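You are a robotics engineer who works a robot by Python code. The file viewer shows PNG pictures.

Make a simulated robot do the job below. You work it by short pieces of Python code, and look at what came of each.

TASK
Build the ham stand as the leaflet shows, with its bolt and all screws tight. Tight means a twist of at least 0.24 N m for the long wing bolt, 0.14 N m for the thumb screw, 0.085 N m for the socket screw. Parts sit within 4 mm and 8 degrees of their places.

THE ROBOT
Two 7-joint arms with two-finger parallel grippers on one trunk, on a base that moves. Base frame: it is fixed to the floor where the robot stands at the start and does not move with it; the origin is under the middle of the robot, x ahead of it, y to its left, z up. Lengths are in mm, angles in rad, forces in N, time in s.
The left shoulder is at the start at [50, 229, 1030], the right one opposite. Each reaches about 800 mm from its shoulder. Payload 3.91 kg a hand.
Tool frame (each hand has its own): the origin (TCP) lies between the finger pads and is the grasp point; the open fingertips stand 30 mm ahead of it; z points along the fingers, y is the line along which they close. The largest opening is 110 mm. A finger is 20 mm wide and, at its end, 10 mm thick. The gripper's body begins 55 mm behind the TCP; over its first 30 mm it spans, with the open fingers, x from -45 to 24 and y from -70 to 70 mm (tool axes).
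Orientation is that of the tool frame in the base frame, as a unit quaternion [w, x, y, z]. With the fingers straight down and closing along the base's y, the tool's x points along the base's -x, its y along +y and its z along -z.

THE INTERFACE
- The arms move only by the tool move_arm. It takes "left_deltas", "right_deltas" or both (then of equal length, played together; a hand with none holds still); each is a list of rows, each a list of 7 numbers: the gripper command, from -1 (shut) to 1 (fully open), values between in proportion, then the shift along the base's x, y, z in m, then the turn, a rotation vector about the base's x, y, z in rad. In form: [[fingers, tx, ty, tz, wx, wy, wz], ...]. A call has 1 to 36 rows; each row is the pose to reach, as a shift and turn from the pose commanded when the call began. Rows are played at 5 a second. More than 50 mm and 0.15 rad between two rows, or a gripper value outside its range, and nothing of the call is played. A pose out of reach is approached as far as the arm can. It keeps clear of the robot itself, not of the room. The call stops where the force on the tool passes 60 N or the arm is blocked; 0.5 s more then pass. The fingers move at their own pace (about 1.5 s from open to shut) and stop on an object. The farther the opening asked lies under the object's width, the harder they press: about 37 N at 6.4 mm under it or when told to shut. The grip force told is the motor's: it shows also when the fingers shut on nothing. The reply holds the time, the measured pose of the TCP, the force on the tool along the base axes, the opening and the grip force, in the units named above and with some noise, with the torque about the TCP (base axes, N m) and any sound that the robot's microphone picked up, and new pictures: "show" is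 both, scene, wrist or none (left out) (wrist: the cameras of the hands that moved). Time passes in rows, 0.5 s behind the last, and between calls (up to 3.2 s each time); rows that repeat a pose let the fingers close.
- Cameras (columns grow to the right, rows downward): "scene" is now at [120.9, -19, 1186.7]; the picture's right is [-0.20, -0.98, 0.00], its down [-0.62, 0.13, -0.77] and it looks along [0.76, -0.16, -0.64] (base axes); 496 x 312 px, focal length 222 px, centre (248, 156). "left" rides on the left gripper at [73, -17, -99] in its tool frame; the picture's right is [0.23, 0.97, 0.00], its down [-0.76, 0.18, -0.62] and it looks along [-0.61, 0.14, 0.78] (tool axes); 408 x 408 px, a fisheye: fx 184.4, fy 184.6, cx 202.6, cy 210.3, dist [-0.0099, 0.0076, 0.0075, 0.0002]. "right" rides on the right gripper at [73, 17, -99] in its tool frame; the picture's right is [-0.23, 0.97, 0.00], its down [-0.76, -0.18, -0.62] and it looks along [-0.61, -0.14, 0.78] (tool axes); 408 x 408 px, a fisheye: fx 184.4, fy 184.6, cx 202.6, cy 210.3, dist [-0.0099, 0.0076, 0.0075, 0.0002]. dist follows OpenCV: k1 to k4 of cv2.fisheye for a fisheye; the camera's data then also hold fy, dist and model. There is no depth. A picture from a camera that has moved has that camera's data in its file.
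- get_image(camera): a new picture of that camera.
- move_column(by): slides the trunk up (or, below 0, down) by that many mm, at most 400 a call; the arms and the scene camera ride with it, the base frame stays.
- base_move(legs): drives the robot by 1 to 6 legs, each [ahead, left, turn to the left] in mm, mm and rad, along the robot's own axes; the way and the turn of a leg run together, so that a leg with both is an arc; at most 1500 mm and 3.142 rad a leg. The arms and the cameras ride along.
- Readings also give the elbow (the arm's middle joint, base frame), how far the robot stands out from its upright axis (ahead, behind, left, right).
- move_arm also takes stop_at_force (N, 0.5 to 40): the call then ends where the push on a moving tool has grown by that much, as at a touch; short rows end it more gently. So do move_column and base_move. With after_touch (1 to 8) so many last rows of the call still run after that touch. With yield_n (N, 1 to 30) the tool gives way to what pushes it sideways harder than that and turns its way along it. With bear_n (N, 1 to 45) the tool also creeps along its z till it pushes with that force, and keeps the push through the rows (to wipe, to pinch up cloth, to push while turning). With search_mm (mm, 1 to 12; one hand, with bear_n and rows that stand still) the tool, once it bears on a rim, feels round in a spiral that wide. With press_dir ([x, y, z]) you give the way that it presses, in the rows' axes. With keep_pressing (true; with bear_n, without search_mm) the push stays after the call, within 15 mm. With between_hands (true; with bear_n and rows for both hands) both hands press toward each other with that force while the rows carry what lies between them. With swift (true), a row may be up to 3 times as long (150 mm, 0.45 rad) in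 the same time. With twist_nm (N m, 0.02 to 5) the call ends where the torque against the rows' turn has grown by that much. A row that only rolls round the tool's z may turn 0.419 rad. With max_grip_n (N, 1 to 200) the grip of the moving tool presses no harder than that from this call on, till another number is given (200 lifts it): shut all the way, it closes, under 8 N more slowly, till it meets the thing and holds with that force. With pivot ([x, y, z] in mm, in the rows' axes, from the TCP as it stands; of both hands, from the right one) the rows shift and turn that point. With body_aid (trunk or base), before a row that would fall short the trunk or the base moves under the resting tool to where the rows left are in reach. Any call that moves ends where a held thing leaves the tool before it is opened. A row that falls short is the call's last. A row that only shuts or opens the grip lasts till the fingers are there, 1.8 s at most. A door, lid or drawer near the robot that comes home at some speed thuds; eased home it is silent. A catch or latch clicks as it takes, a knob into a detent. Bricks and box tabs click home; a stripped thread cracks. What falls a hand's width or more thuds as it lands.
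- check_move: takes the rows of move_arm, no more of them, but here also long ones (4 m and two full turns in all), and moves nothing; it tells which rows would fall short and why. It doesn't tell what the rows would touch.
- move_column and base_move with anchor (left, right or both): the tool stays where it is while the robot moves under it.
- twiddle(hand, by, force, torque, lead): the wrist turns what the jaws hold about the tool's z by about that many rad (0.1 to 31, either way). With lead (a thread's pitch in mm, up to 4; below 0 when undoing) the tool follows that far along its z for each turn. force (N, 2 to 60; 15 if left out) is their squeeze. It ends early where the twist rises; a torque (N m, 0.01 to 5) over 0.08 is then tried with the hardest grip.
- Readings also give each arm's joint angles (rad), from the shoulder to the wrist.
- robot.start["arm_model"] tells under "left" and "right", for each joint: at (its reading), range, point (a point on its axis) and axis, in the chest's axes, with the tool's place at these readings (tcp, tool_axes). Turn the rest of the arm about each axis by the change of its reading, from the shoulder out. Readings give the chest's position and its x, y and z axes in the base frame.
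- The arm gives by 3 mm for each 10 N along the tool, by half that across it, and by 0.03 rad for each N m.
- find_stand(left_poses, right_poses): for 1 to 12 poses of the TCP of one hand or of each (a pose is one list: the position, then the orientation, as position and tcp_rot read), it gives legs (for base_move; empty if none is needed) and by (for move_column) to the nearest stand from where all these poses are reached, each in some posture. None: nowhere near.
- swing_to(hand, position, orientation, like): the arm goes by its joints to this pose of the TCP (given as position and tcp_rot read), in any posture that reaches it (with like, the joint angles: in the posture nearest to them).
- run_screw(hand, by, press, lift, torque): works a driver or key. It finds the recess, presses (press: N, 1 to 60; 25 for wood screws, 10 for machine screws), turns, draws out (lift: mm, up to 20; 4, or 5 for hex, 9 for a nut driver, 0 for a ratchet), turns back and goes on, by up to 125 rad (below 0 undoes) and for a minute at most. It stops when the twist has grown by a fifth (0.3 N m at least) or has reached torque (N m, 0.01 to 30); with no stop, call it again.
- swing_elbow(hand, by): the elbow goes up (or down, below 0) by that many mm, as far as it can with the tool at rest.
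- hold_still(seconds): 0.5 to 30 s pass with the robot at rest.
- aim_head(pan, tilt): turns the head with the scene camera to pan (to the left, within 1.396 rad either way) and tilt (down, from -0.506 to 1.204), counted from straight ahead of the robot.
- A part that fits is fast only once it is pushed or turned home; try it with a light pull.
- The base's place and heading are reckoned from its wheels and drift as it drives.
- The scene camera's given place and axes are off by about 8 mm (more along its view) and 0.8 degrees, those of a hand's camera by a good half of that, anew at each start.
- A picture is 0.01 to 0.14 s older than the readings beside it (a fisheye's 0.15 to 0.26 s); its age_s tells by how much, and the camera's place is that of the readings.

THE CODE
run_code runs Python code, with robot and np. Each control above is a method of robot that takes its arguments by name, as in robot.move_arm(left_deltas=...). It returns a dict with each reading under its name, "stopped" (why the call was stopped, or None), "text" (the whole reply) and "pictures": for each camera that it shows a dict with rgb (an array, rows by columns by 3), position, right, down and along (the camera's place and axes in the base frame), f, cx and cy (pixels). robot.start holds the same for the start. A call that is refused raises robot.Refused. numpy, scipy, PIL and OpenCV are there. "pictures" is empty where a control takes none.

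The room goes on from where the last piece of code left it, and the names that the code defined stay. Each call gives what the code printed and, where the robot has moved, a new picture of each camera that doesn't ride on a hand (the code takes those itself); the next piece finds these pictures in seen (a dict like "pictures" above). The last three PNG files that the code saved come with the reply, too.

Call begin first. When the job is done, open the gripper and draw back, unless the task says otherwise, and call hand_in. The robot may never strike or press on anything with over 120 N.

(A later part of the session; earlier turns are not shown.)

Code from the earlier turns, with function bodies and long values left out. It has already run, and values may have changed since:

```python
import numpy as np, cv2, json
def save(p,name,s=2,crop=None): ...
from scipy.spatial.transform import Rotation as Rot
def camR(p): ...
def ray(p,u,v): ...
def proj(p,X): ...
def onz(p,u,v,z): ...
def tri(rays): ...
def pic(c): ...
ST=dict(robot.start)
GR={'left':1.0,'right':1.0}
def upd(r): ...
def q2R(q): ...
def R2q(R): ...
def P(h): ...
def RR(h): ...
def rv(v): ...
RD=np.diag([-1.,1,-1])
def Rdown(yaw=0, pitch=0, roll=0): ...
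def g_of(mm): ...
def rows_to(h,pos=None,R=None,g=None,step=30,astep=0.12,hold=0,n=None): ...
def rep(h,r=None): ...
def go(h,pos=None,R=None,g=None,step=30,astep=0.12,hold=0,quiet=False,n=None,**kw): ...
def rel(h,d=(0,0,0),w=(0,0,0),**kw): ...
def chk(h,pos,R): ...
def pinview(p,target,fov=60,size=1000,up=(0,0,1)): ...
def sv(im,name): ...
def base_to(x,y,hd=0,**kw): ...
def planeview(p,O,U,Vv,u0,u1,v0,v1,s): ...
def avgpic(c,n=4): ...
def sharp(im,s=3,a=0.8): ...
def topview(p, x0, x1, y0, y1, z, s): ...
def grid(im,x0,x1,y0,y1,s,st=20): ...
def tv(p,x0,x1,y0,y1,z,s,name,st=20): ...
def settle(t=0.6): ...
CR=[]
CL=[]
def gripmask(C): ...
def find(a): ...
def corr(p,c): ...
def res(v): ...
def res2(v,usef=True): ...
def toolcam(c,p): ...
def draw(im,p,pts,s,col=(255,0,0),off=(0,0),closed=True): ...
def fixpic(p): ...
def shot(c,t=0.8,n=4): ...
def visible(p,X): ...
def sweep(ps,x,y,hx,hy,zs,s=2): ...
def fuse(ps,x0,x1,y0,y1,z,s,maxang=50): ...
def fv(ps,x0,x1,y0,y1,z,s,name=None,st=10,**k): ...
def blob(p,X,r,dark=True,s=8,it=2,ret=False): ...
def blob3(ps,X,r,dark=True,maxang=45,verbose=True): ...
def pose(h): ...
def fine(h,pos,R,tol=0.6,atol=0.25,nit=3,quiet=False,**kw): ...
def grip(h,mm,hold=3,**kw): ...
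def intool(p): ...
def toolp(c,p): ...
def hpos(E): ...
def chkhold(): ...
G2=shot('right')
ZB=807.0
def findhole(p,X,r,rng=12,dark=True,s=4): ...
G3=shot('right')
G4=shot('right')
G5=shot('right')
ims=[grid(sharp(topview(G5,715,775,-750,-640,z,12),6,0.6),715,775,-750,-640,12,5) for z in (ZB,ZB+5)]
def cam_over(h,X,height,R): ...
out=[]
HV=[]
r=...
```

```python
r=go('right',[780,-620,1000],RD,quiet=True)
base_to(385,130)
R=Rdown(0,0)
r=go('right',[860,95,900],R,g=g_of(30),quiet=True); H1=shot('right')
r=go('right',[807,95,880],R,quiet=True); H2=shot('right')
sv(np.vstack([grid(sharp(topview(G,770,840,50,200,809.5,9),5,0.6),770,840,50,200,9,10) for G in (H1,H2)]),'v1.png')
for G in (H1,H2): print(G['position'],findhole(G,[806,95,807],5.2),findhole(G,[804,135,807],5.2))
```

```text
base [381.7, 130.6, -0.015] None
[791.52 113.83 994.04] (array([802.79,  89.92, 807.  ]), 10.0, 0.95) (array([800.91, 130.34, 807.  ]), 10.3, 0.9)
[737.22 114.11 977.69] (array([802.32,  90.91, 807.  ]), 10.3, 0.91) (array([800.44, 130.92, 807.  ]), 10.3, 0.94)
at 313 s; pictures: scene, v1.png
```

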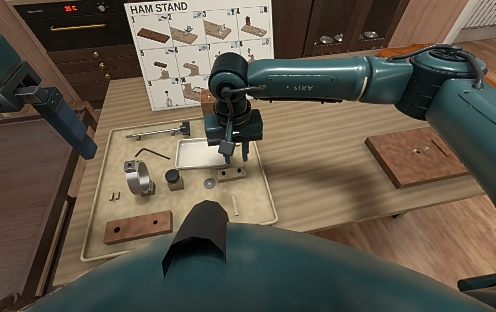

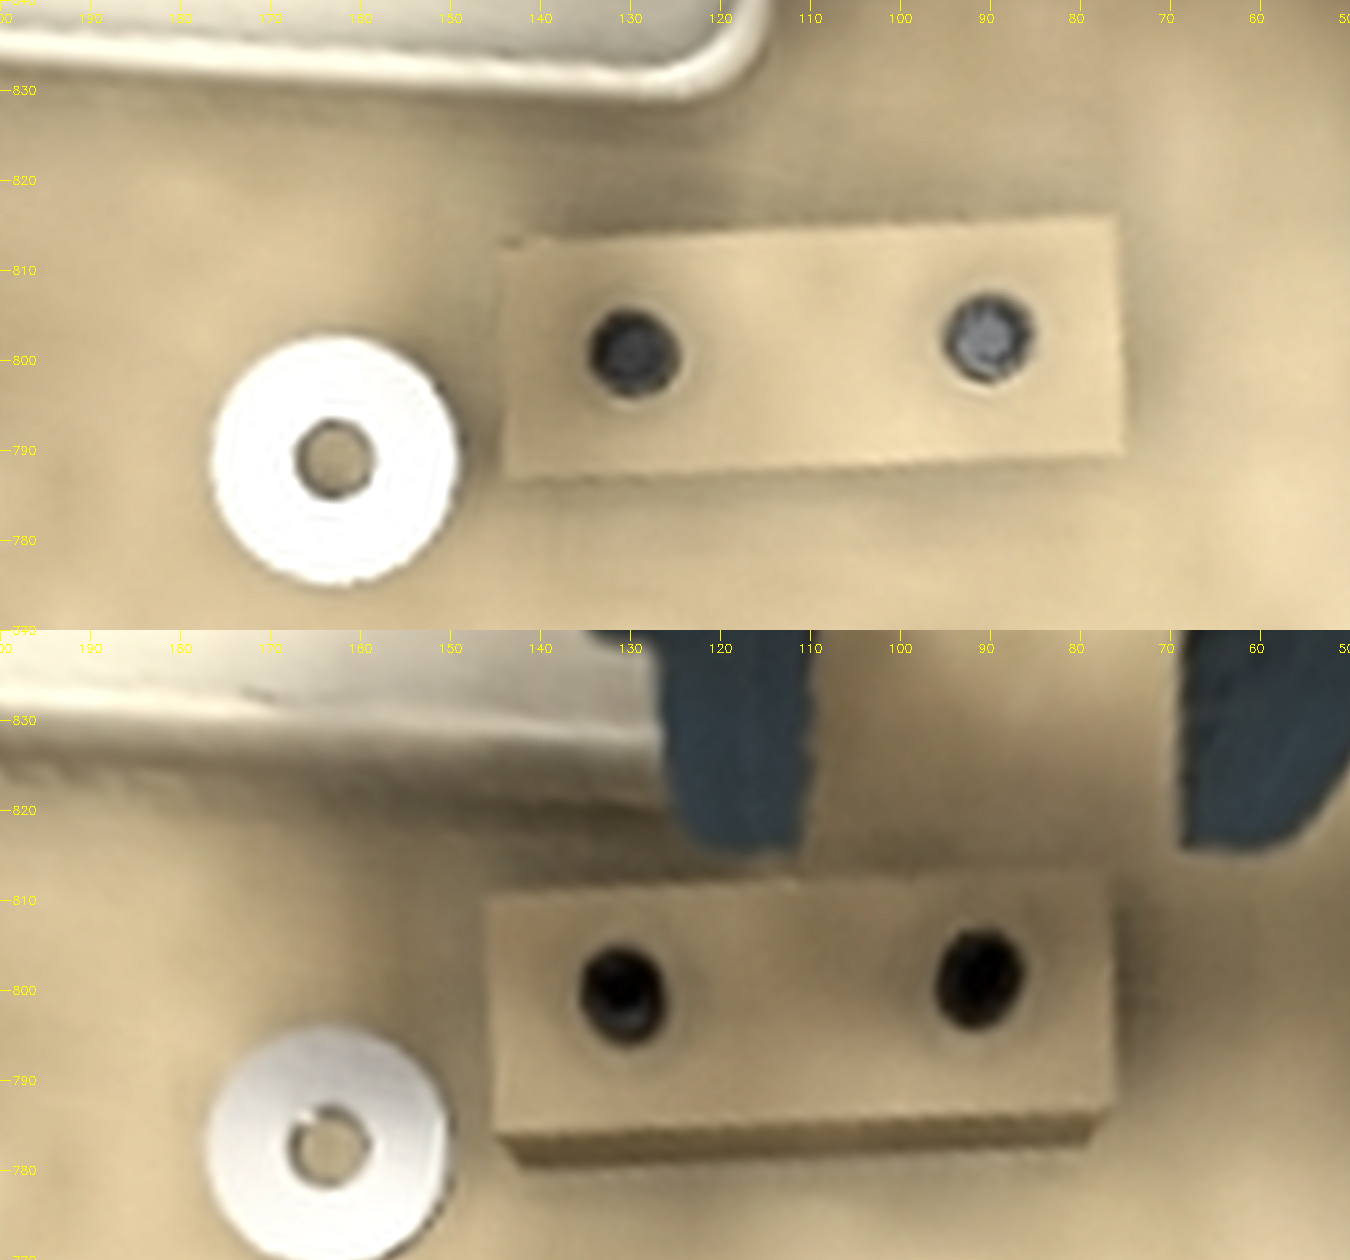

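```python
def servo(h,findfn,R,z,tol=0.35,nit=4,off=(0,0)):
    # findfn(pic)->world xy of the target in that picture's frame; brings TCP (+off) over it
    for i in range(nit+1):
        G=shot(h,0.7); X=findfn(G); d=np.array([X[0]-off[0]-G['tcp'][0],X[1]-off[1]-G['tcp'][1],z-G['tcp'][2]])
        w=Rot.from_matrix(R@G['Rt'].T).as_rotvec()
        print('servo',np.array(X),'d',d,'w',np.degrees(w))
        if (np.abs(d[:2]).max()<tol and abs(d[2])<1.5) or i==nit: return G
        if abs(d[2])<1: d[2]=0
        if np.degrees(np.abs(w).max())<0.3: w=w*0
        rel(h,d,w,quiet=True)
r=go('right',[802.6,90.4,848],R,g=g_of(18),quiet=True)
G=servo('right',lambda G:findhole(G,[802.6,90.4,806.5],5.4,rng=5)[0],R,845)
sv(pinview(G,[802.6,90.4,812],30,800),'v1.png')
```

```text
servo [803.94  90.11 806.5 ] d [-1.05  0.62 -4.05] w [-0.01 -0.15 -0.03]
servo [801.93  90.06 806.5 ] d [ 0.43 -0.69  0.44] w [ 0.   -0.11 -0.02]
servo [802.46  90.37 806.5 ] d [ 0.98  0.43 -0.21] w [ 0.04 -0.16 -0.03]
servo [802.33  91.29 806.5 ] d [-1.16 -0.27  0.59] w [ 0.05 -0.2  -0.07]
servo [802.61  90.54 806.5 ] d [0.98 0.72 0.85] w [ 0.04 -0.21 -0.09]
at 319 s; pictures: scene, v1.png
```

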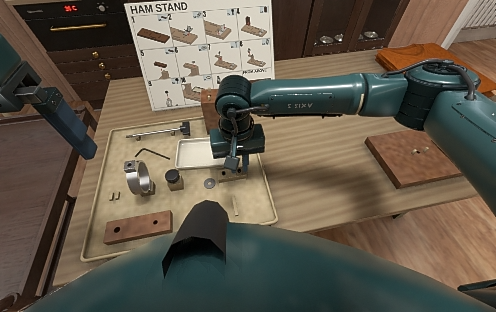

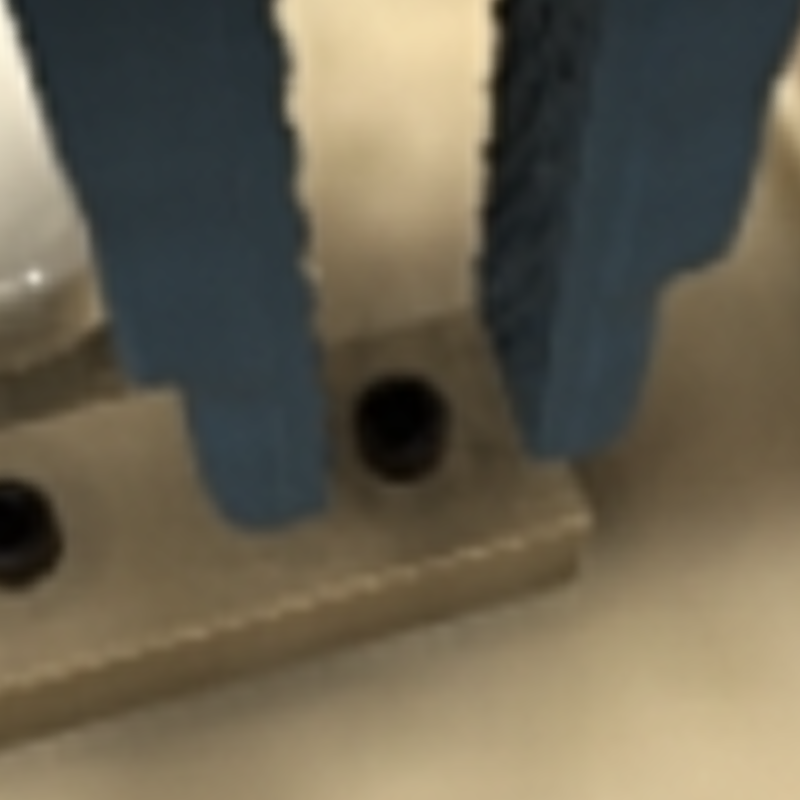

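```python
def relpos(G,X,r=5.4):
    # position of the target from the TCP, with the height of the TCP fixed, so no pose noise
    q=toolcam('right',G); Rt=Rdown(0,0); q['position']=Rt@q['position']+np.array([0,0,845.]); q['right'],q['down'],q['along']=(Rt@camR(q)).T
    return findhole(q,[0,0,806.5],r,rng=5)[0][:2]
for t in (0.5,0.5,1,2): G=shot('right',t); print('hold',relpos(G,0),P('right'))
for d in ([0,0,0],[0,0,0],[0.3,0,0],[0.3,0,0],[0.3,0,0],[-0.3,0,0],[-0.3,0,0],[0,0.3,0],[0,0.3,0],[0,-0.3,0],[0,-0.3,0]):
    rel('right',d,quiet=True); G=shot('right',0.7); print(d,relpos(G,0),P('right'),ST['chest position'])
```

```text
hold [1.67 0.49] [802.1  89.7 843.4]
hold [1.58 0.48] [802.1  89.7 843.4]
hold [1.58 0.62] [802.1  89.7 843.4]
hold [1.54 0.76] [802.1  89.7 843.4]
[0, 0, 0] [1.55 0.77] [802.1  89.7 843.4] [381.3, 127.5, 1143.6]
[0, 0, 0] [1.54 0.84] [802.1  89.7 843.4] [381.3, 127.5, 1143.6]
[0.3, 0, 0] [1.56 0.78] [802.1  89.7 843.4] [381.3, 127.5, 1143.6]
[0.3, 0, 0] [0.57 0.62] [803.2  88.8 844.6] [381.3, 127.5, 1143.7]
[0.3, 0, 0] [0.66 0.64] [803.2  88.8 844.6] [381.3, 127.5, 1143.6]
[-0.3, 0, 0] [0.72 0.74] [803.2  88.8 844.6] [381.3, 127.5, 1143.6]
[-0.3, 0, 0] [1.57 0.86] [800.4  88.9 844.3] [381.3, 127.5, 1143.6]
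[0, 0.3, 0] [0.54 0.73] [803.2  88.7 842.8] [381.3, 127.5, 1143.6]
[0, 0.3, 0] [0.72 0.82] [803.2  88.7 842.8] [381.3, 127.5, 1143.6]
[0, -0.3, 0] [0.66 0.8 ] [803.2  88.7 842.8] [381.3, 127.5, 1143.6]
[0, -0.3, 0] [0.68 0.74] [803.2  88.7 842.8] [381.3, 127.5, 1143.6]
at 335 s; pictures: scene
```

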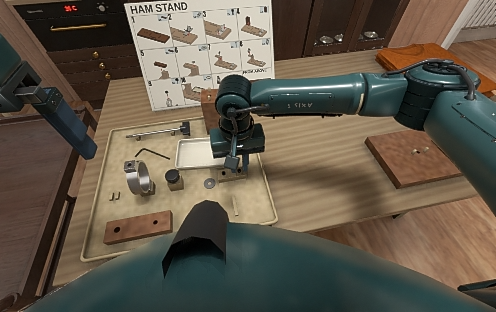

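```python
r=rel('right',[0,0.6,-14],step=1,stop_at_force=2.5); r=settle(); print(pose('right')[0],r['right_mean force'])
r=rel('right',[0,0,1.0],quiet=True)
r=grip('right',None); r=settle(); print(r['right_mean force']); I1=shot('right',0); print(I1['tcp'])
r=rel('right',[0,0,30],step=2,stop_at_force=8); I2=shot('right'); print(I2['tcp'])
sv(np.hstack([pinview(G,G['tcp']+[0,0,-33],25,700)['rgb'] for G in (I1,I2)]),'v1.png')
```

```text
right p [801.8  90.1 834.1] z [-0.004, -0.002, -1.0] y [-0.002, 1.0, -0.002] F [-0.1, 0.4, 0.3] T [-0.01, 0.02, 0.0] open 18.0 gf 0.0 t 337.9 STOP: stopped in row 14 (right hand): the force on the tool changed by as much as was asked; the commanded pose now lies on the row's line, as far along as the tool got
   | right joints allow a turn about the tool's z of: [5.061, -1.222]
   | stopped in row 14 (right hand): the force on the tool changed by as much as was asked; the commanded pose now lies on the row's line, as far along as the tool got
[802.44  90.65 834.41] [-0.44, -0.15, 0.3]
right p [803.6  87.8 834.8] z [-0.004, -0.002, -1.0] y [-0.002, 1.0, -0.002] F [-0.3, 1.1, 0.0] T [0.0, 0.0, 0.04] open 8.2 gf 36.6 t 340.2 
   | right joints allow a turn about the tool's z of: [5.061, -1.222]
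[0.03, -0.13, -0.08]
[803.65  88.27 834.81]
right p [802.6  90.  865.7] z [-0.004, -0.002, -1.0] y [-0.002, 1.0, -0.002] F [0.1, 0.3, 0.1] T [-0.03, 0.03, -0.03] open 8.2 gf 37.0 t 344.3 
   | right joints allow a turn about the tool's z of: [5.061, -1.222]
[802.79  89.43 865.31]
at 345 s; pictures: scene, v1.png
```

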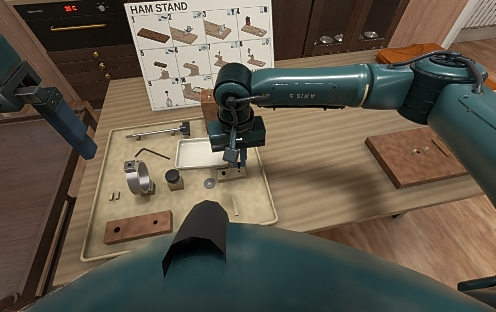

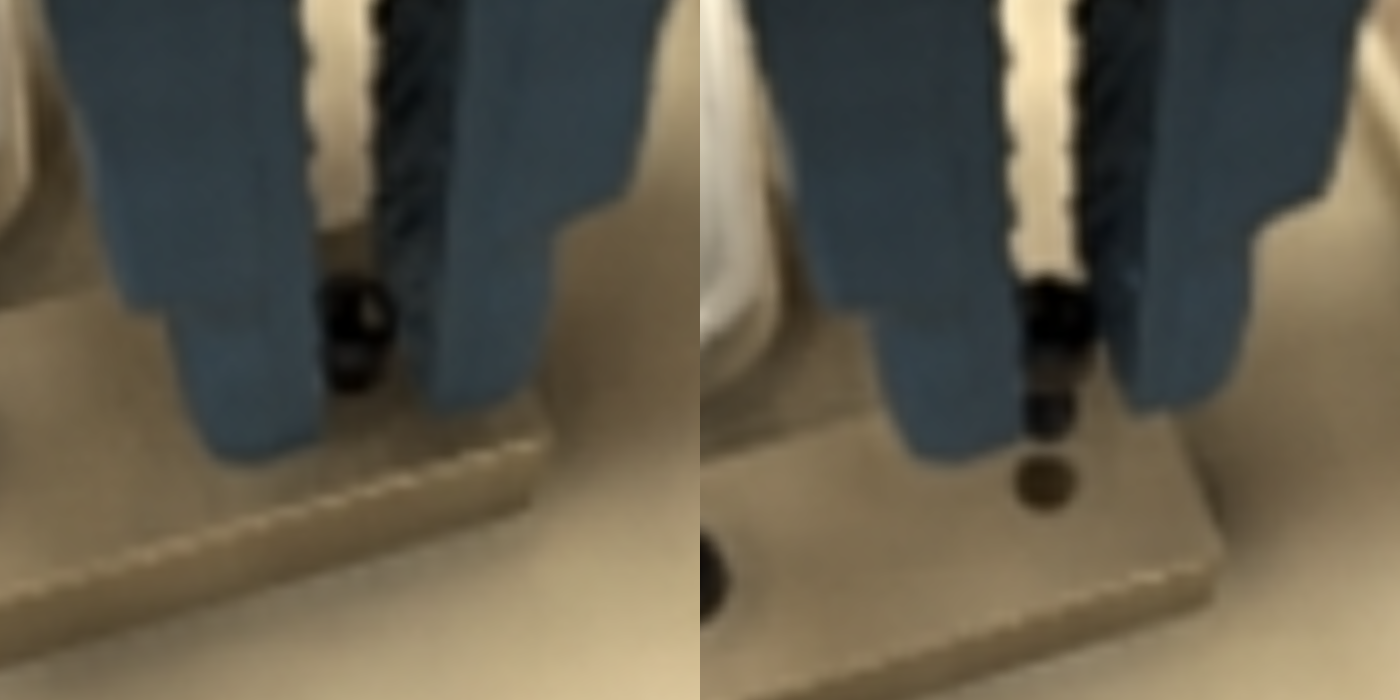

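```python
r=go('right',[780,60,1000],step=25)
r=upd(robot.aim_head(pan=-0.2,tilt=0.3)); S=r['pictures']['scene']; print(S['position'],S['along'])
chk('right',[690,90,1270],Rdown(0,0)); chk('right',[690,90,1270],Rdown(-90,0))
```

```text
right p [ 779.7   59.  1002.1] z [-0.004, -0.002, -1.0] y [-0.002, 1.0, -0.002] F [-0.2, -0.3, -1.0] T [0.01, -0.03, -0.03] open 8.2 gf 37.2 t 346.8 
   | right joints allow a turn about the tool's z of: [4.712, -1.222]
[ 511.   105.8 1339.1] [ 0.93 -0.21 -0.3 ]
every row is in reach
every row is in reach
at 348 s; pictures: scene
```

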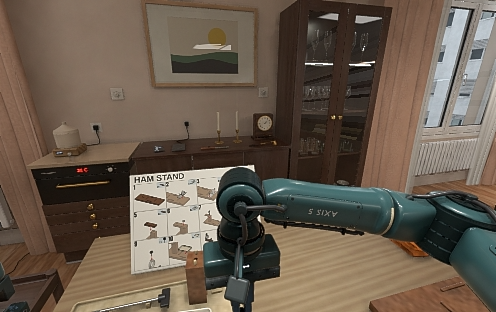

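```python
r=go('right',[690,70,1330],Rdown(0,0),step=30); J1=shot('scene'); t1=pose('right')
r=go('right',[690,70,1330],Rdown(-100,0)); J2=shot('scene'); t2=pose('right')
def toolview(S,t,axis,a0,a1,z0,z1,s):
    # orthographic-like view of the tool plane through the TCP holding tool z and the given axis
    p,R=t; U=R@np.array(axis,float); return planeview(S,p,U,R[:,2],a0,a1,z0,z1,s)
def ticks(im,a0,a1,z0,z1,s,st=10):
    im=im.copy()
    for a in range(int(np.ceil(a0/st))*st,int(a1)+1,st):
        u=int(round((a-a0)*s)); cv2.line(im,(u,0),(u,10),(255,0,0),1); cv2.putText(im,str(a),(u-8,22),0,0.4,(255,0,0),1)
    for a in range(int(np.ceil(z0/st))*st,int(z1)+1,st):
        v=int(round((a-z0)*s)); cv2.line(im,(0,v),(10,v),(255,0,0),1); cv2.putText(im,str(a),(12,v+4),0,0.4,(255,0,0),1)
    return im
sv(np.hstack([ticks(toolview(J1,t1,[0,-1,0],-40,40,-50,60,9),-40,40,-50,60,9),ticks(toolview(J2,t2,[-1,0,0],-40,40,-50,60,9),-40,40,-50,60,9)]),'v1.png')
```

```text
right p [ 688.6   69.5 1329.1] z [-0.0, 0.002, -1.0] y [-0.002, 1.0, 0.002] F [-0.2, -0.2, 0.8] T [-0.01, 0.01, 0.0] open 8.2 gf 37.0 t 351.0 
   | right joints allow a turn about the tool's z of: [5.236, -1.222]
right p [ 691.1   70.1 1327.7] z [0.001, -0.002, -1.0] y [0.984, -0.179, 0.002] F [0.3, 0.2, 0.6] T [0.01, 0.04, -0.01] open 8.2 gf 37.1 t 355.2 
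   | right joints allow a turn about the tool's z of: [3.491, -2.793]
at 356 s; pictures: scene, v1.png
```

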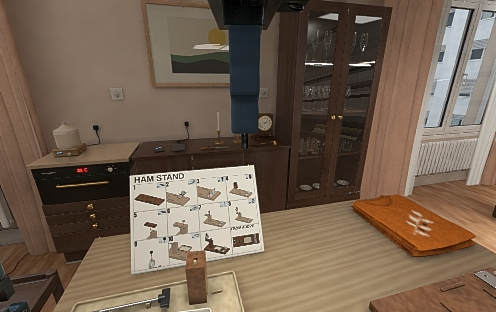

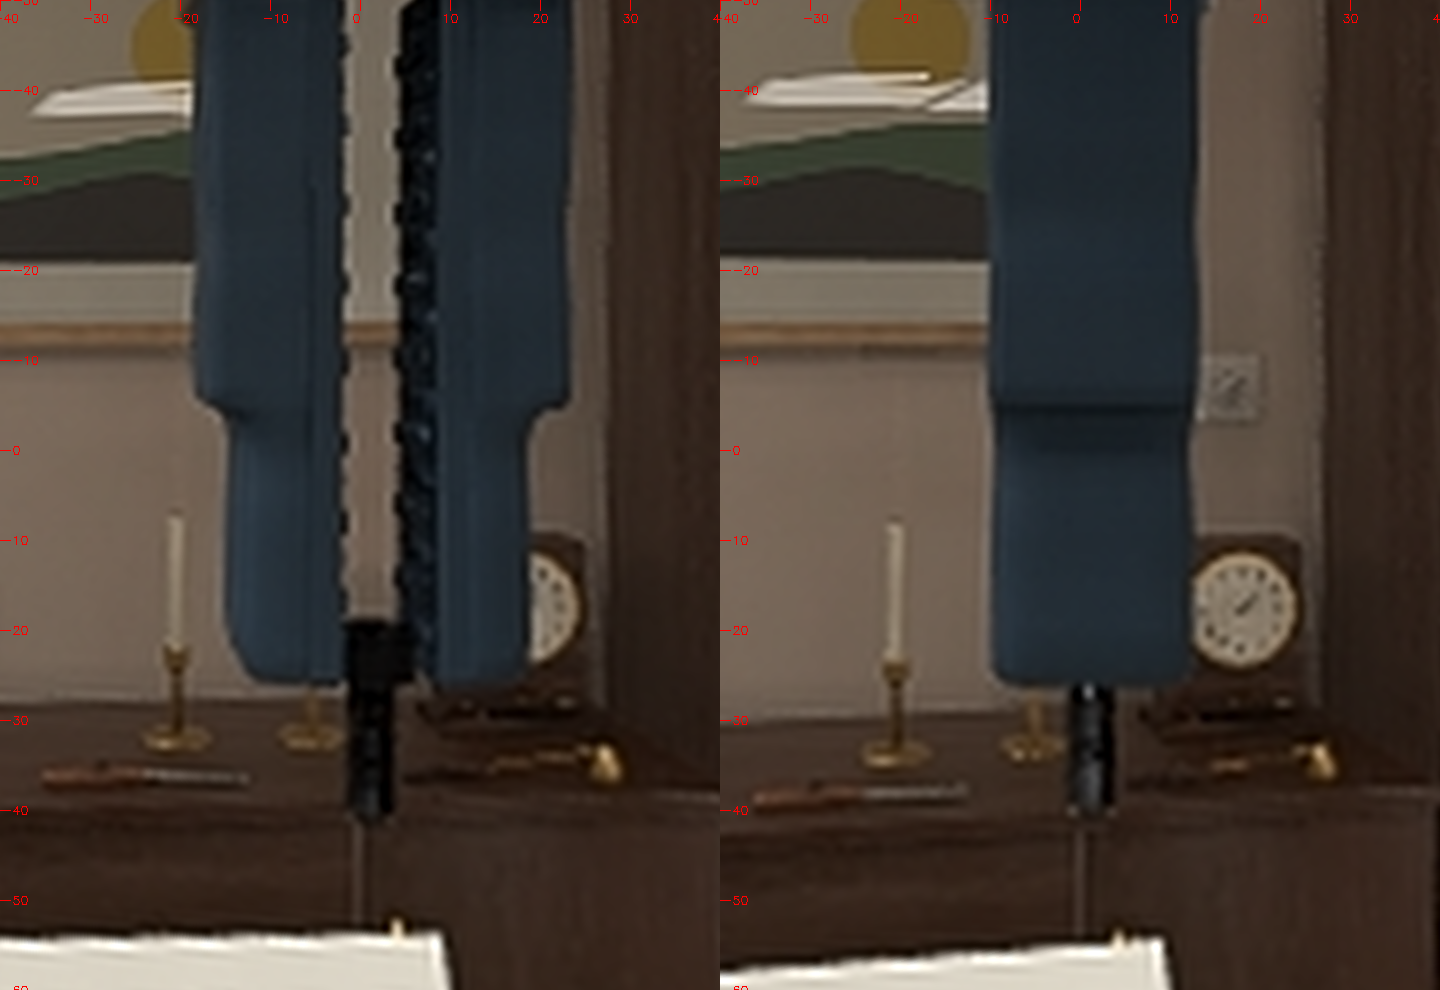

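```python
r=go('right',[730,-90,930],Rdown(3,0),step=30)
r=upd(robot.aim_head(pan=-0.3,tilt=0.85))
base_to(385,-400)
r=go('right',[752,-650,905],Rdown(3,0),step=25); K1=shot('right')
print(K1['tcp'],findhole(K1,[743,-673,812],3.7,rng=15))
tv(K1,700,820,-745,-600,812,8,'v1.png',10)
```

```text
right p [728.8 -92.1 931.2] z [0.006, 0.0, -1.0] y [-0.05, 0.999, -0.0] F [0.4, 0.1, -0.2] T [0.0, -0.01, 0.02] open 8.2 gf 37.0 t 359.6 
   | right joints allow a turn about the tool's z of: [5.061, -0.873]
base [382.5, -400.4, -0.009] None
right p [ 752.1 -650.9  904.7] z [-0.002, -0.002, -1.0] y [-0.048, 0.999, -0.002] F [-0.4, 0.1, 0.0] T [0.02, -0.03, 0.02] open 8.2 gf 37.2 t 366.9 
   | right joints allow a turn about the tool's z of: [5.061, -0.873]
[ 751.47 -650.88  905.37] (array([ 734.9 , -675.66,  812.  ]), 6.5, 0.81)
at 368 s; pictures: scene, v1.png
```

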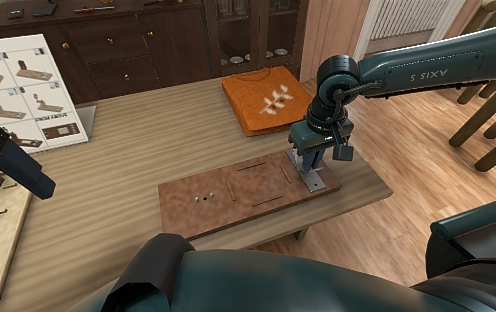

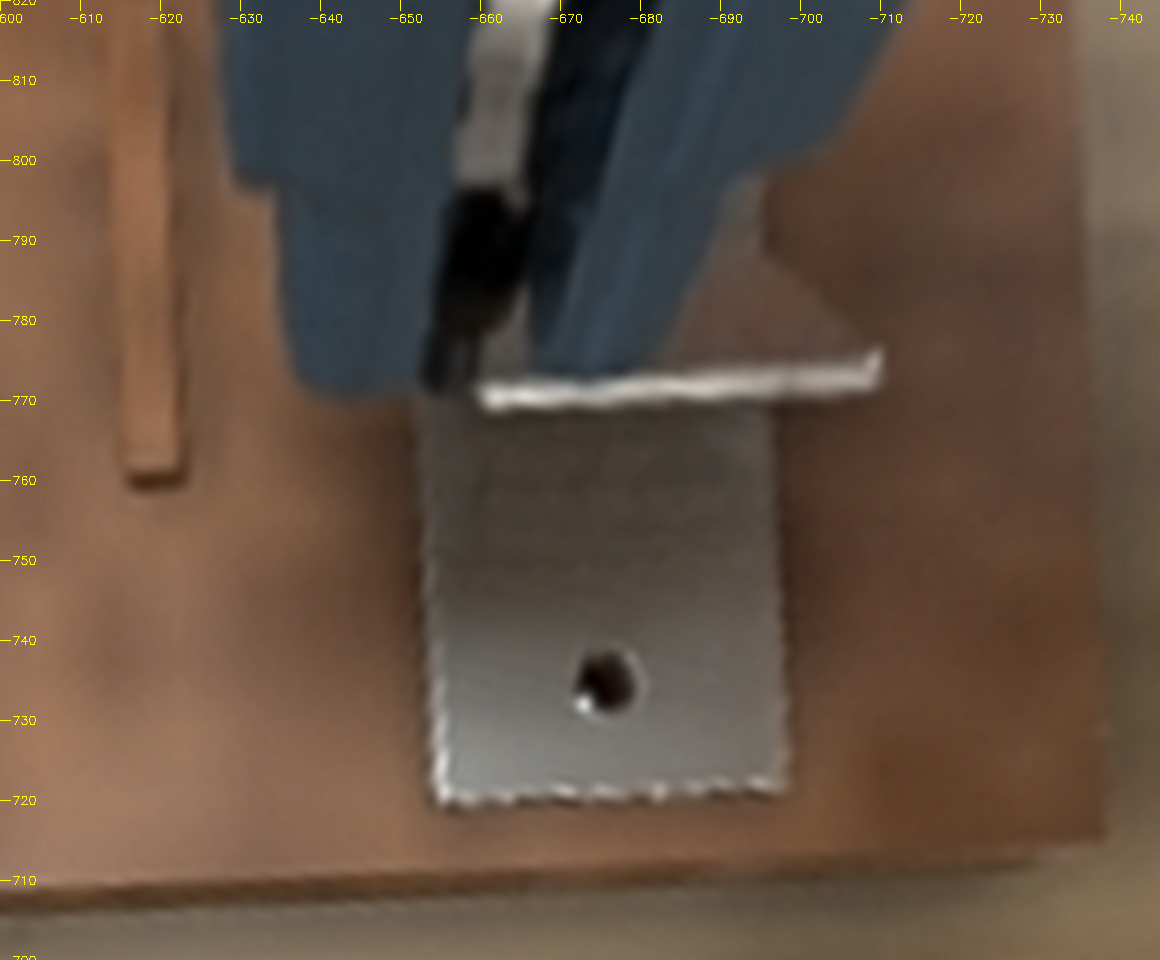

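```python
R=Rdown(2.4,0)
r=go('right',[732,-675.8,900],R,step=15,quiet=True)
r=go('right',[734.4,-675.8,872],R,step=8,quiet=True); K2=shot('right'); print(K2['tcp'])
def overlay(G,X,half,z,s,pts=[],circ=[]):
    x0,x1,y0,y1=X[0]-half,X[0]+half,X[1]-half,X[1]+half
    im=sharp(topview(G,x0,x1,y0,y1,z,s),s*0.5,0.6)
    def px(Q):
        o=G['position']; Q=o+(np.array(Q)-o)*(z-o[2])/(Q[2]-o[2]); return [(y1-Q[1])*s,(x1-Q[0])*s]
    for C,rad,col in circ:
        cv2.polylines(im,[np.round(np.array([px(np.array(C)+[rad*np.cos(a),rad*np.sin(a),0]) for a in np.linspace(0,2*np.pi,40)])*16).astype(np.int32)],True,col,1,cv2.LINE_AA,4)
    return grid(im,x0,x1,y0,y1,s,5)
def tw(G,v): return G['tcp']+G['Rt']@np.array(v,float)
def screwview(G,X,zt=812):
    t=tw(G,[0,0,45.5]); return overlay(G,X,30,zt,15,circ=[(t,2.5,(255,0,0)),([t[0],t[1],zt],3.75,(0,255,0)),(tw(G,[0,0,23.5]),4.25,(255,255,0))])
sv(screwview(K2,[740,-676]),'v1.png')
```

```text
[ 734.02 -675.4   872.94]
at 371 s; pictures: scene, v1.png
```

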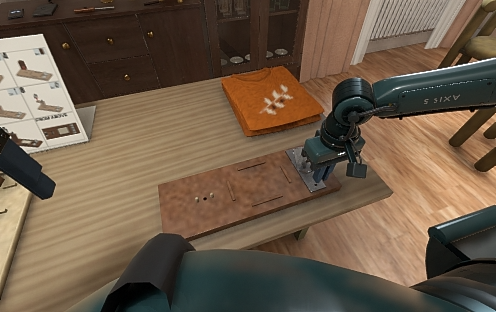

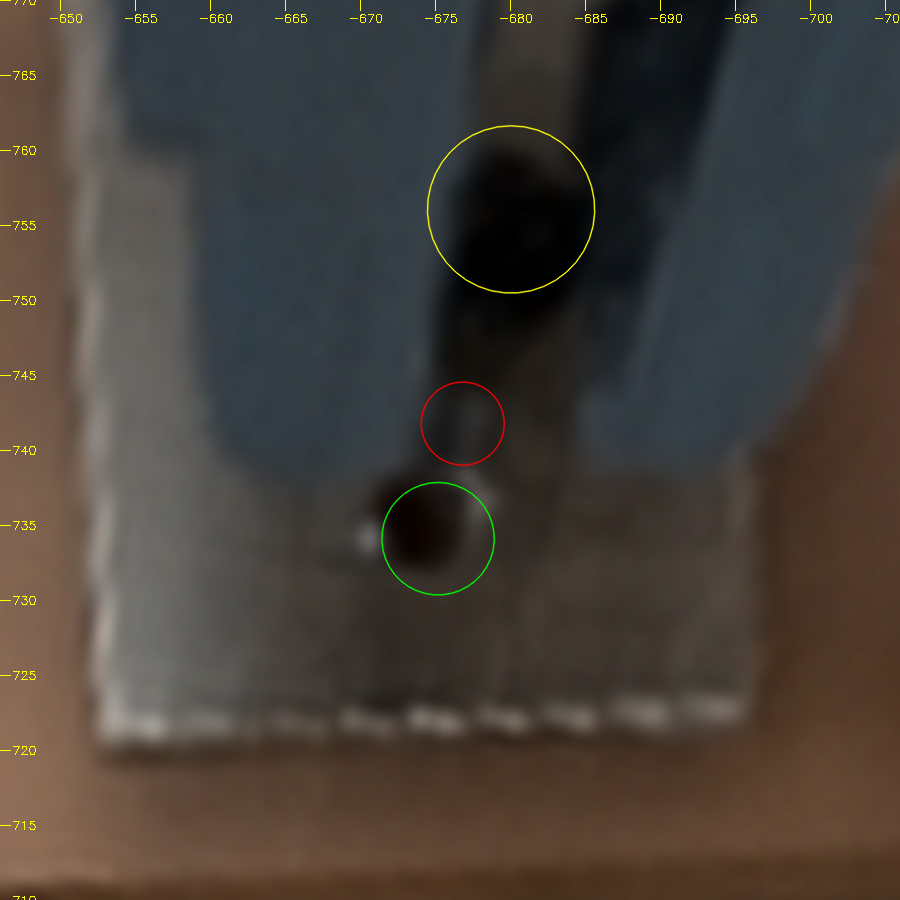

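```python
r=rel('right',[1.3,1.3,-11],step=4,quiet=True); K3=shot('right'); print(K3['tcp'])
a=screwview(K3,[740,-676])
r=rel('right',[0,0,-22],step=1,stop_at_force=2.5); K4=shot('right'); print(K4['tcp'],ST['right_mean force'])
sv(np.hstack([a,screwview(K4,[740,-676])]),'v1.png')
```

```text
[ 736.44 -674.08  861.49]
right p [ 735.6 -675.6  847.9] z [0.0, 0.0, -1.0] y [-0.036, 0.999, 0.0] F [0.9, 0.2, 0.5] T [0.0, -0.02, -0.02] open 8.2 gf 36.4 t 376.0 STOP: stopped in row 15 (right hand): the force on the tool changed by as much as was asked; the commanded pose now lies on the row's line, as far along as the tool got
   | right joints allow a turn about the tool's z of: [5.061, -0.873]
   | stopped in row 15 (right hand): the force on the tool changed by as much as was asked; the commanded pose now lies on the row's line, as far along as the tool got
[ 735.14 -675.25  847.66] [0.7, 0.44, -0.03]
at 377 s; pictures: scene, v1.png
```

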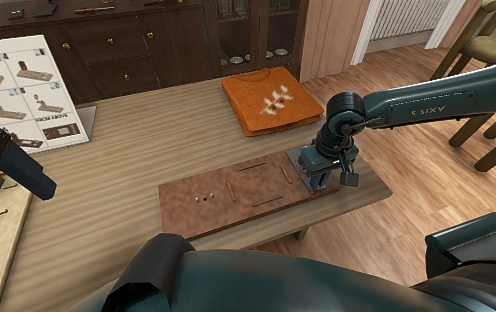

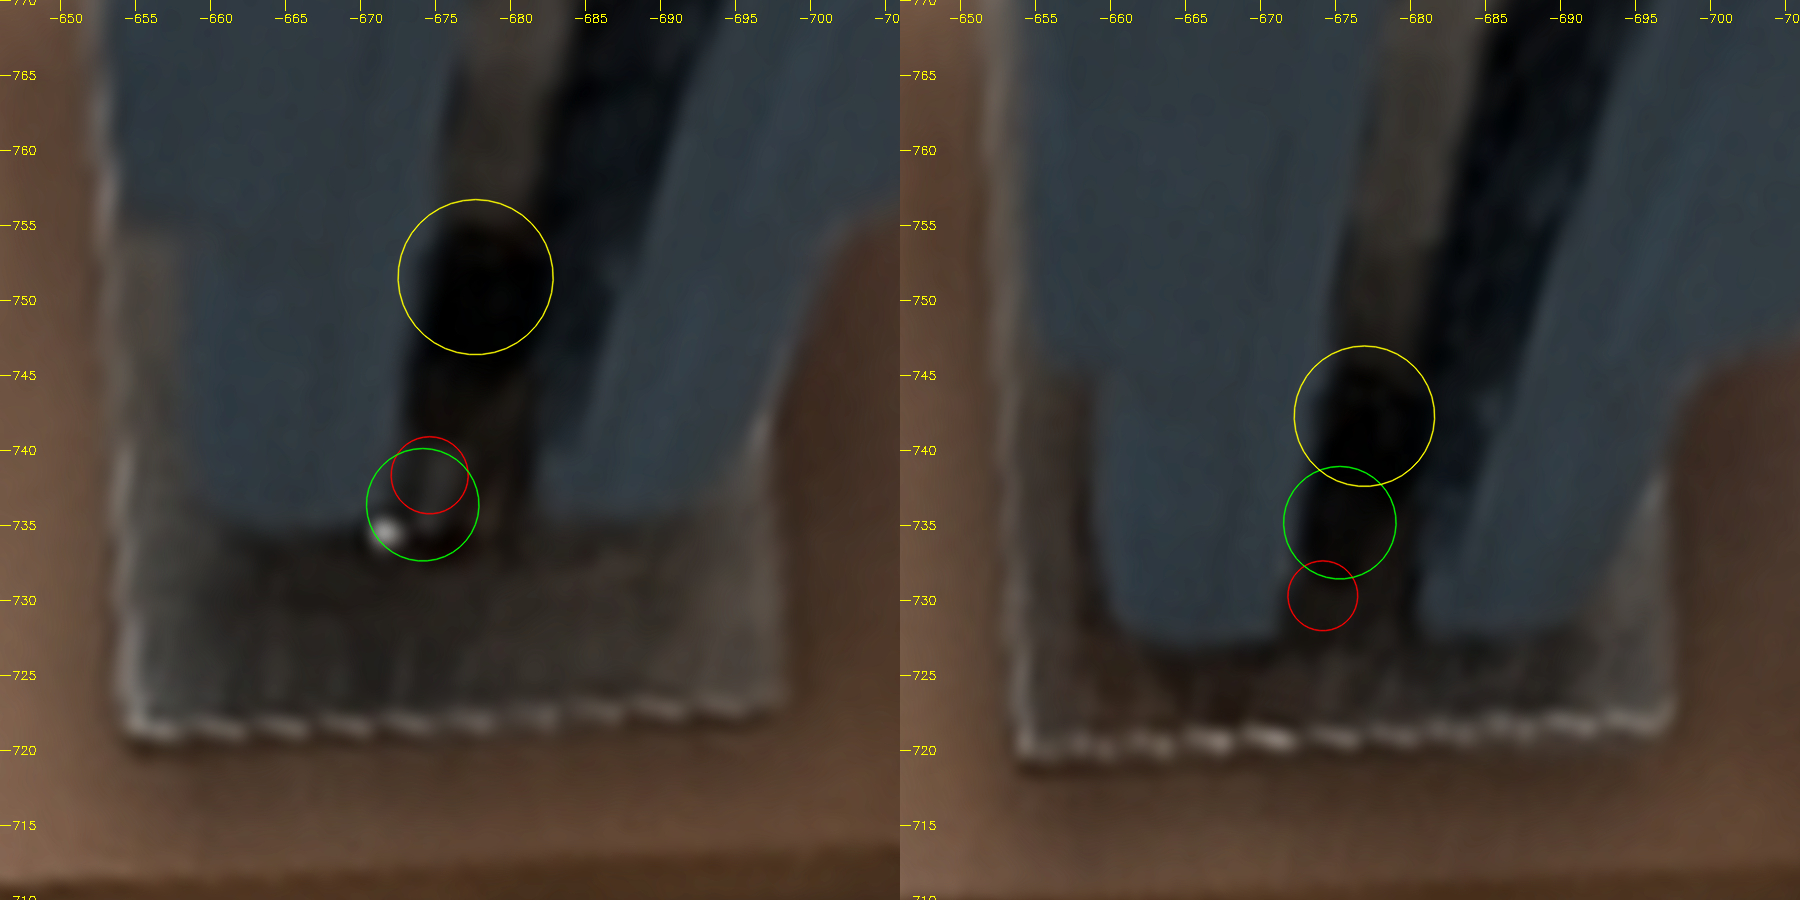

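```python
def yaw(h): 
    y=RR(h)[:,1]; return np.degrees(np.arctan2(-y[0],y[1]))
def arm(h,rows,show=True,**kw):
    r=upd(robot.move_arm(**{h+'_deltas':[[float(x) for x in q] for q in rows]},**kw)); GR[h]=float(rows[-1][0])
    if show: rep(h,r); print('   yaw',round(yaw(h),1),r.get(h+'_mean force',''))
    return r
r=arm('right',[[-1,0,0,0,0,0,0]]*4+[[-1,0,0,0,0,0,-0.07*i] for i in range(1,5)]+[[-1,0,0,0,0,0,-0.28]]*3,bear_n=3)
```

```text
right p [ 735.6 -675.6  847.8] z [-0.002, -0.004, -1.0] y [0.242, 0.97, -0.004] F [0.2, -0.1, 2.1] T [0.0, -0.05, -0.03] open 8.2 gf 37.4 t 379.2 
   | right joints allow a turn about the tool's z of: [4.887, -1.047]
   yaw -14.0 [0.8, 0.21, 2.97]
at 379 s; pictures: scene
```

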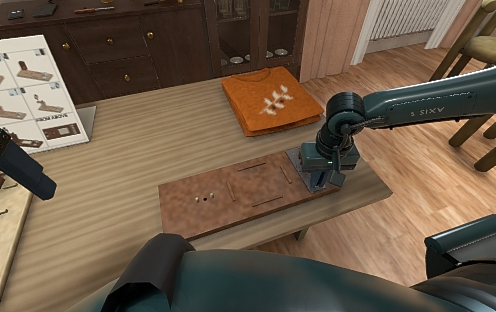

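```python
rep('left')
chk('left',[740,-400,1000],Rdown(-45,30)); 
r=go('left',[740,-400,1000],Rdown(-45,30))
chk('left',[745,-565,870],Rdown(-85,48))
```

```text
left p [ 683.6 -189.9 1100.6] z [-0.002, 0.004, -1.0] y [0.002, 1.0, 0.004] F [0.1, 0.2, -0.8] T [-0.02, -0.02, -0.03] open 110.1 gf 0.0 t 379.2 
every row is in reach
left p [ 740.8 -400.8  998.5] z [0.356, -0.354, -0.865] y [0.711, 0.703, 0.005] F [-0.3, -0.5, -0.1] T [-0.02, -0.01, -0.01] open 110.1 gf 0.1 t 381.2 
   | left joints allow a turn about the tool's z of: [2.443, -5.411]
every row is in reach
at 381 s; pictures: scene
```

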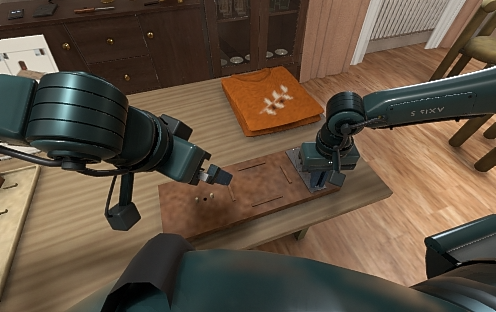

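```python
r=go('left',[745,-520,920],Rdown(-85,48),step=20)
r=go('left',[745,-565,872],Rdown(-85,48),step=10,stop_at_force=5)
L1=shot('left'); sv(pinview(L1,[750,-675,835],45,900),'v1.png'); rep('right')
```

```text
left p [ 743.8 -520.8  922.5] z [0.065, -0.74, -0.67] y [0.996, 0.09, -0.003] F [-0.3, 0.8, -0.5] T [0.02, 0.0, 0.0] open 110.1 gf 0.0 t 383.9 
   | left joints allow a turn about the tool's z of: [1.396, -6.283]
left p [ 746.4 -563.8  870.9] z [0.065, -0.74, -0.67] y [0.996, 0.09, -0.003] F [0.7, -0.5, 0.5] T [-0.01, 0.0, 0.01] open 110.1 gf 0.1 t 387.1 
   | left joints allow a turn about the tool's z of: [1.396, -5.236]
right p [ 735.7 -675.6  847.8] z [-0.004, -0.003, -1.0] y [0.24, 0.971, -0.004] F [0.6, 0.2, 2.6] T [-0.01, -0.02, 0.0] open 8.2 gf 37.0 t 387.9
at 388 s; pictures: scene, v1.png
```

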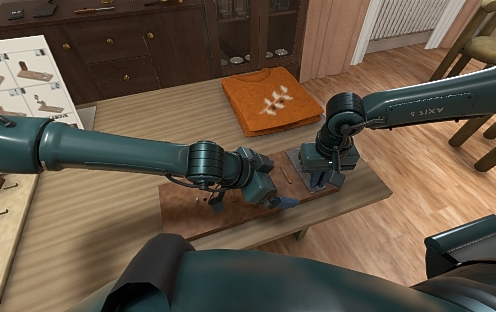

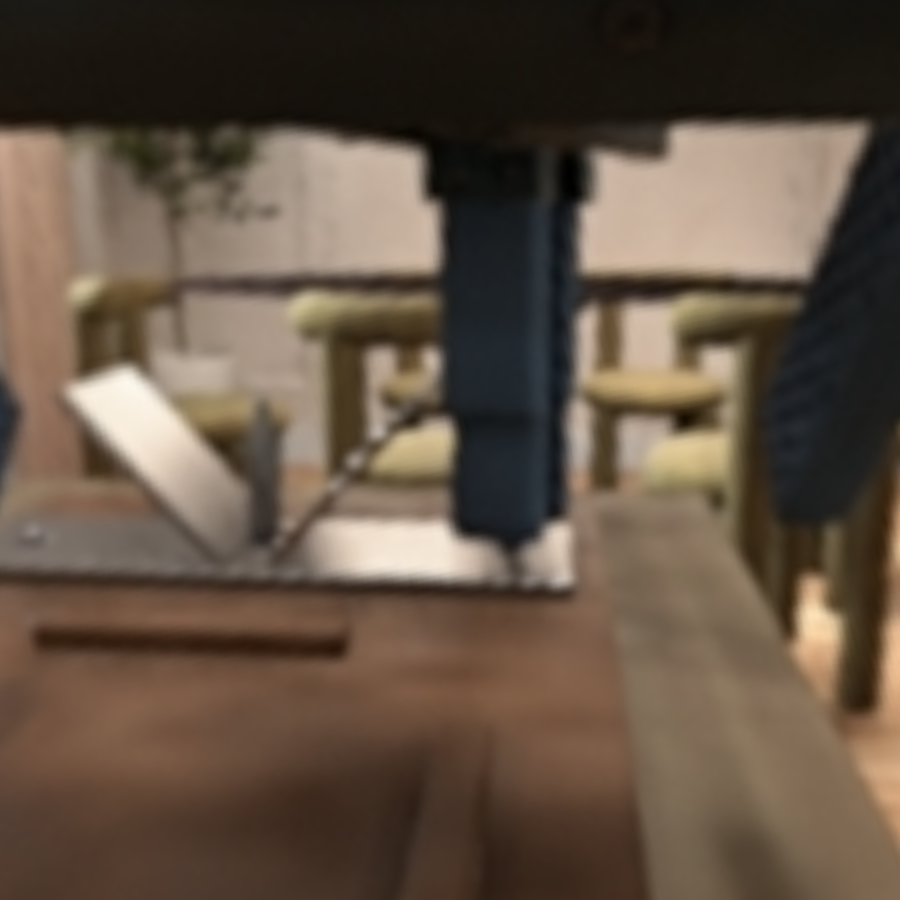

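```python
GO=g_of(13.5)
def cyc(n,A=0.56,go_=None,dz=0):
    go_=GO if go_ is None else go_
    rows=[]
    for i in range(n):
        rows+=[[go_,0,0,0,0,0,0],[go_,0,0,0,0,0,A/2],[go_,0,0,0,0,0,A],[go_,0,0,0,0,0,A],[-1,0,0,0,0,0,A],[-1,0,0,0,0,0,A],[-1,0,0,0,0,0,A/2],[-1,0,0,0,0,0,0],[-1,0,0,0,0,0,0]]
    return rows
r=arm('right',[[GO,0,0,0,0,0,0]]*2)
r=arm('right',[[GO,0,0,0,0,0,0.07*i] for i in range(1,9)]+[[GO,0,0,0,0,0,0.56]]*2,stop_at_force=3)
L2=shot('left',0); K5=shot('right',0)
sv(np.hstack([pinview(L2,[750,-675,835],45,900)['rgb'],screwview(K5,[740,-676])]),'v1.png')
```

```text
right p [ 735.  -673.7  845.8] z [-0.004, -0.003, -1.0] y [0.24, 0.971, -0.004] F [-0.1, -0.1, 0.0] T [-0.01, 0.01, 0.02] open 13.1 gf 0.0 t 388.6 
   | right joints allow a turn about the tool's z of: [4.887, -1.047]
   yaw -13.9 [0.21, 0.08, 1.09]
right p [ 734.6 -673.8  846.5] z [-0.002, -0.002, -1.0] y [-0.31, 0.951, -0.002] F [-0.3, 1.3, -0.2] T [-0.01, -0.04, 0.01] open 13.1 gf 0.0 t 390.8 
   | right joints allow a turn about the tool's z of: [5.411, -0.524]
   yaw 18.1 [0.28, 0.21, -0.22]
at 391 s; pictures: scene, v1.png
```

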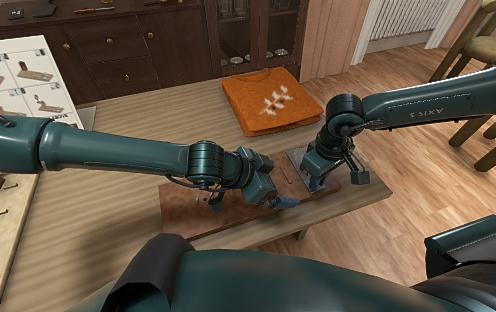

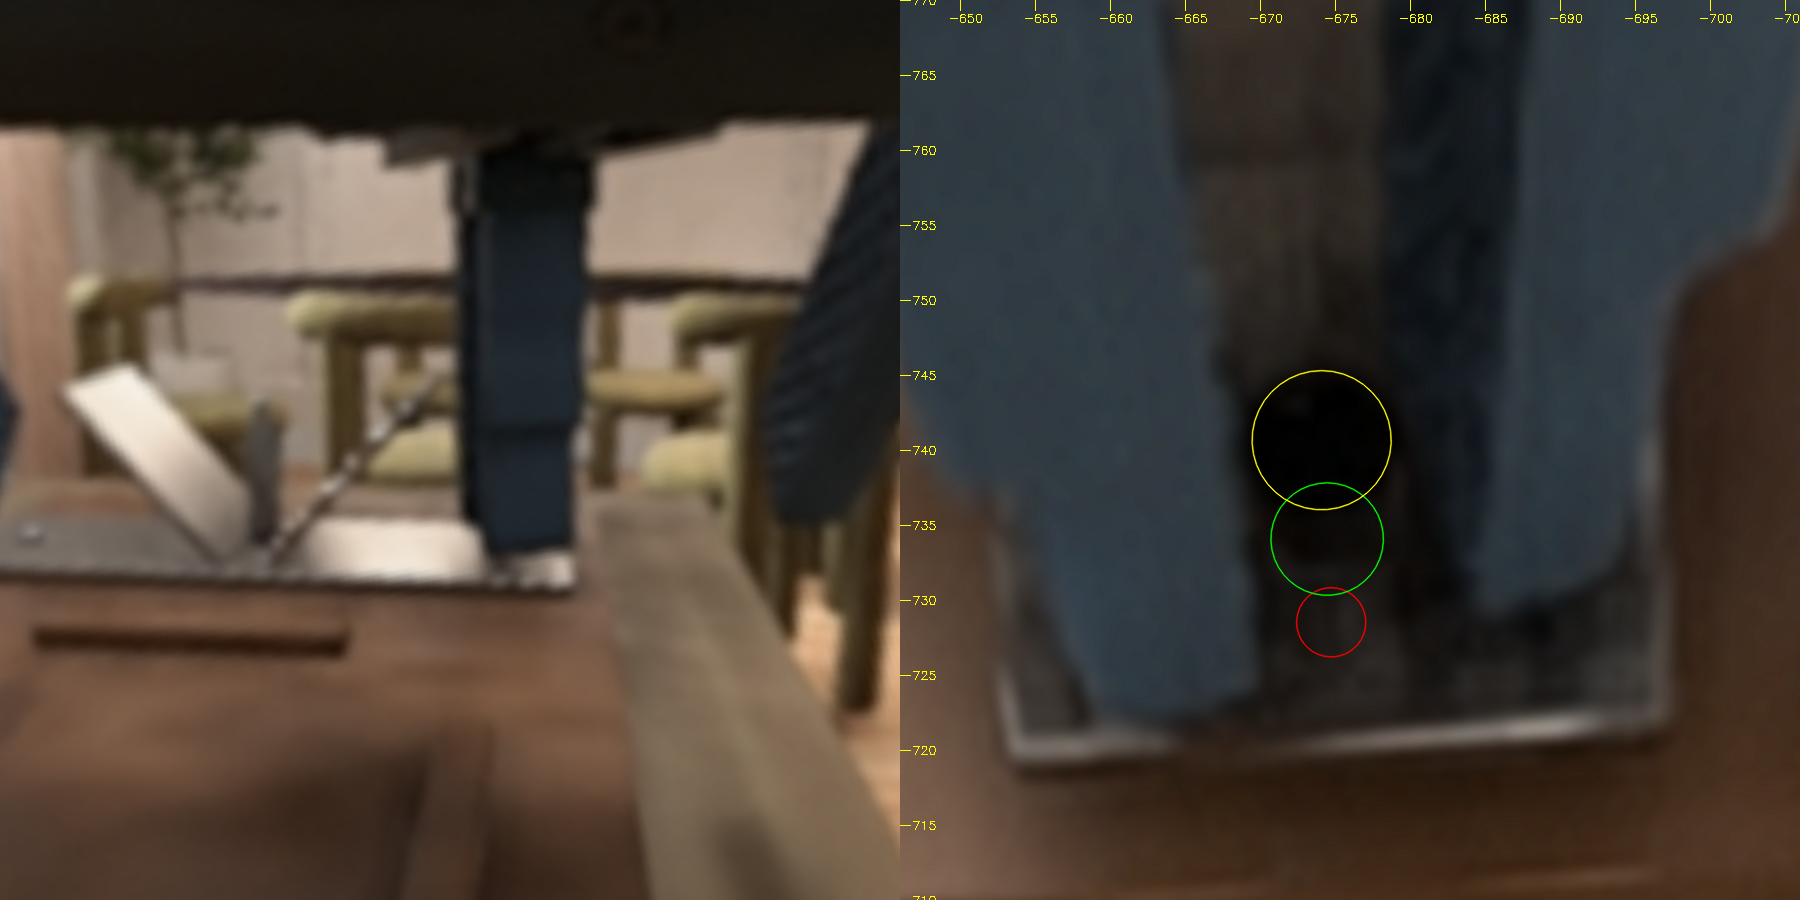

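```python
r=rel('right',[0,0,1.0],quiet=True)
A=0.56
def Z(g,a): return [g,0,0,0,0,0,a]
r=arm('right',[Z(-1,0)]*3)
r=arm('right',[Z(-1,0),Z(-1,0),Z(-1,-A/2),Z(-1,-A),Z(-1,-A),Z(-1,-A)],bear_n=3)
for k in range(3):
    r=arm('right',cyc(3)+[Z(-1,0)]*2,bear_n=3)
L3=shot('left',0); K6=shot('right',0)
sv(np.hstack([pinview(L3,[750,-675,835],45,900)['rgb'],screwview(K6,[740,-676])]),'v1.png')
```

```text
right p [ 734.7 -675.   846.9] z [-0.001, -0.004, -1.0] y [-0.31, 0.951, -0.004] F [0.6, -1.7, 0.8] T [-0.05, 0.0, -0.01] open 8.9 gf 37.0 t 392.2 
   | right joints allow a turn about the tool's z of: [5.411, -0.524]
   yaw 18.1 [0.24, -0.66, 0.11]
right p [ 734.7 -674.7  846.8] z [-0.002, -0.004, -1.0] y [0.238, 0.971, -0.004] F [-0.2, -0.7, 2.8] T [-0.07, 0.01, 0.01] open 8.9 gf 37.0 t 393.6 
   | right joints allow a turn about the tool's z of: [4.887, -1.047]
   yaw -13.8 [-0.7, -2.03, 2.96]
right p [ 735.2 -674.7  845.2] z [-0.0, -0.004, -1.0] y [0.242, 0.97, -0.004] F [-1.5, -1.0, 2.5] T [-0.03, 0.04, -0.02] open 8.3 gf 37.5 t 402.4 
   | right joints allow a turn about the tool's z of: [4.887, -1.047]
   yaw -14.0 [-0.29, -0.62, 2.37]
right p [ 734.4 -674.   843.3] z [0.0, 0.0, -1.0] y [0.248, 0.969, 0.0] F [-0.7, -0.4, 2.7] T [-0.03, -0.01, 0.05] open 8.3 gf 37.6 t 409.6 
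   | right joints allow a turn about the tool's z of: [4.887, -1.047]
   yaw -14.4 [-0.3, -0.61, 2.83]
right p [ 733.9 -673.7  843.4] z [-0.0, -0.004, -1.0] y [0.246, 0.969, -0.004] F [0.1, -1.4, 3.4] T [-0.03, 0.01, 0.02] open 8.3 gf 37.4 t 417.0 
   | right joints allow a turn about the tool's z of: [4.887, -1.047]
   yaw -14.3 [-0.24, -0.68, 3.38]
at 417 s; pictures: scene, v1.png
```

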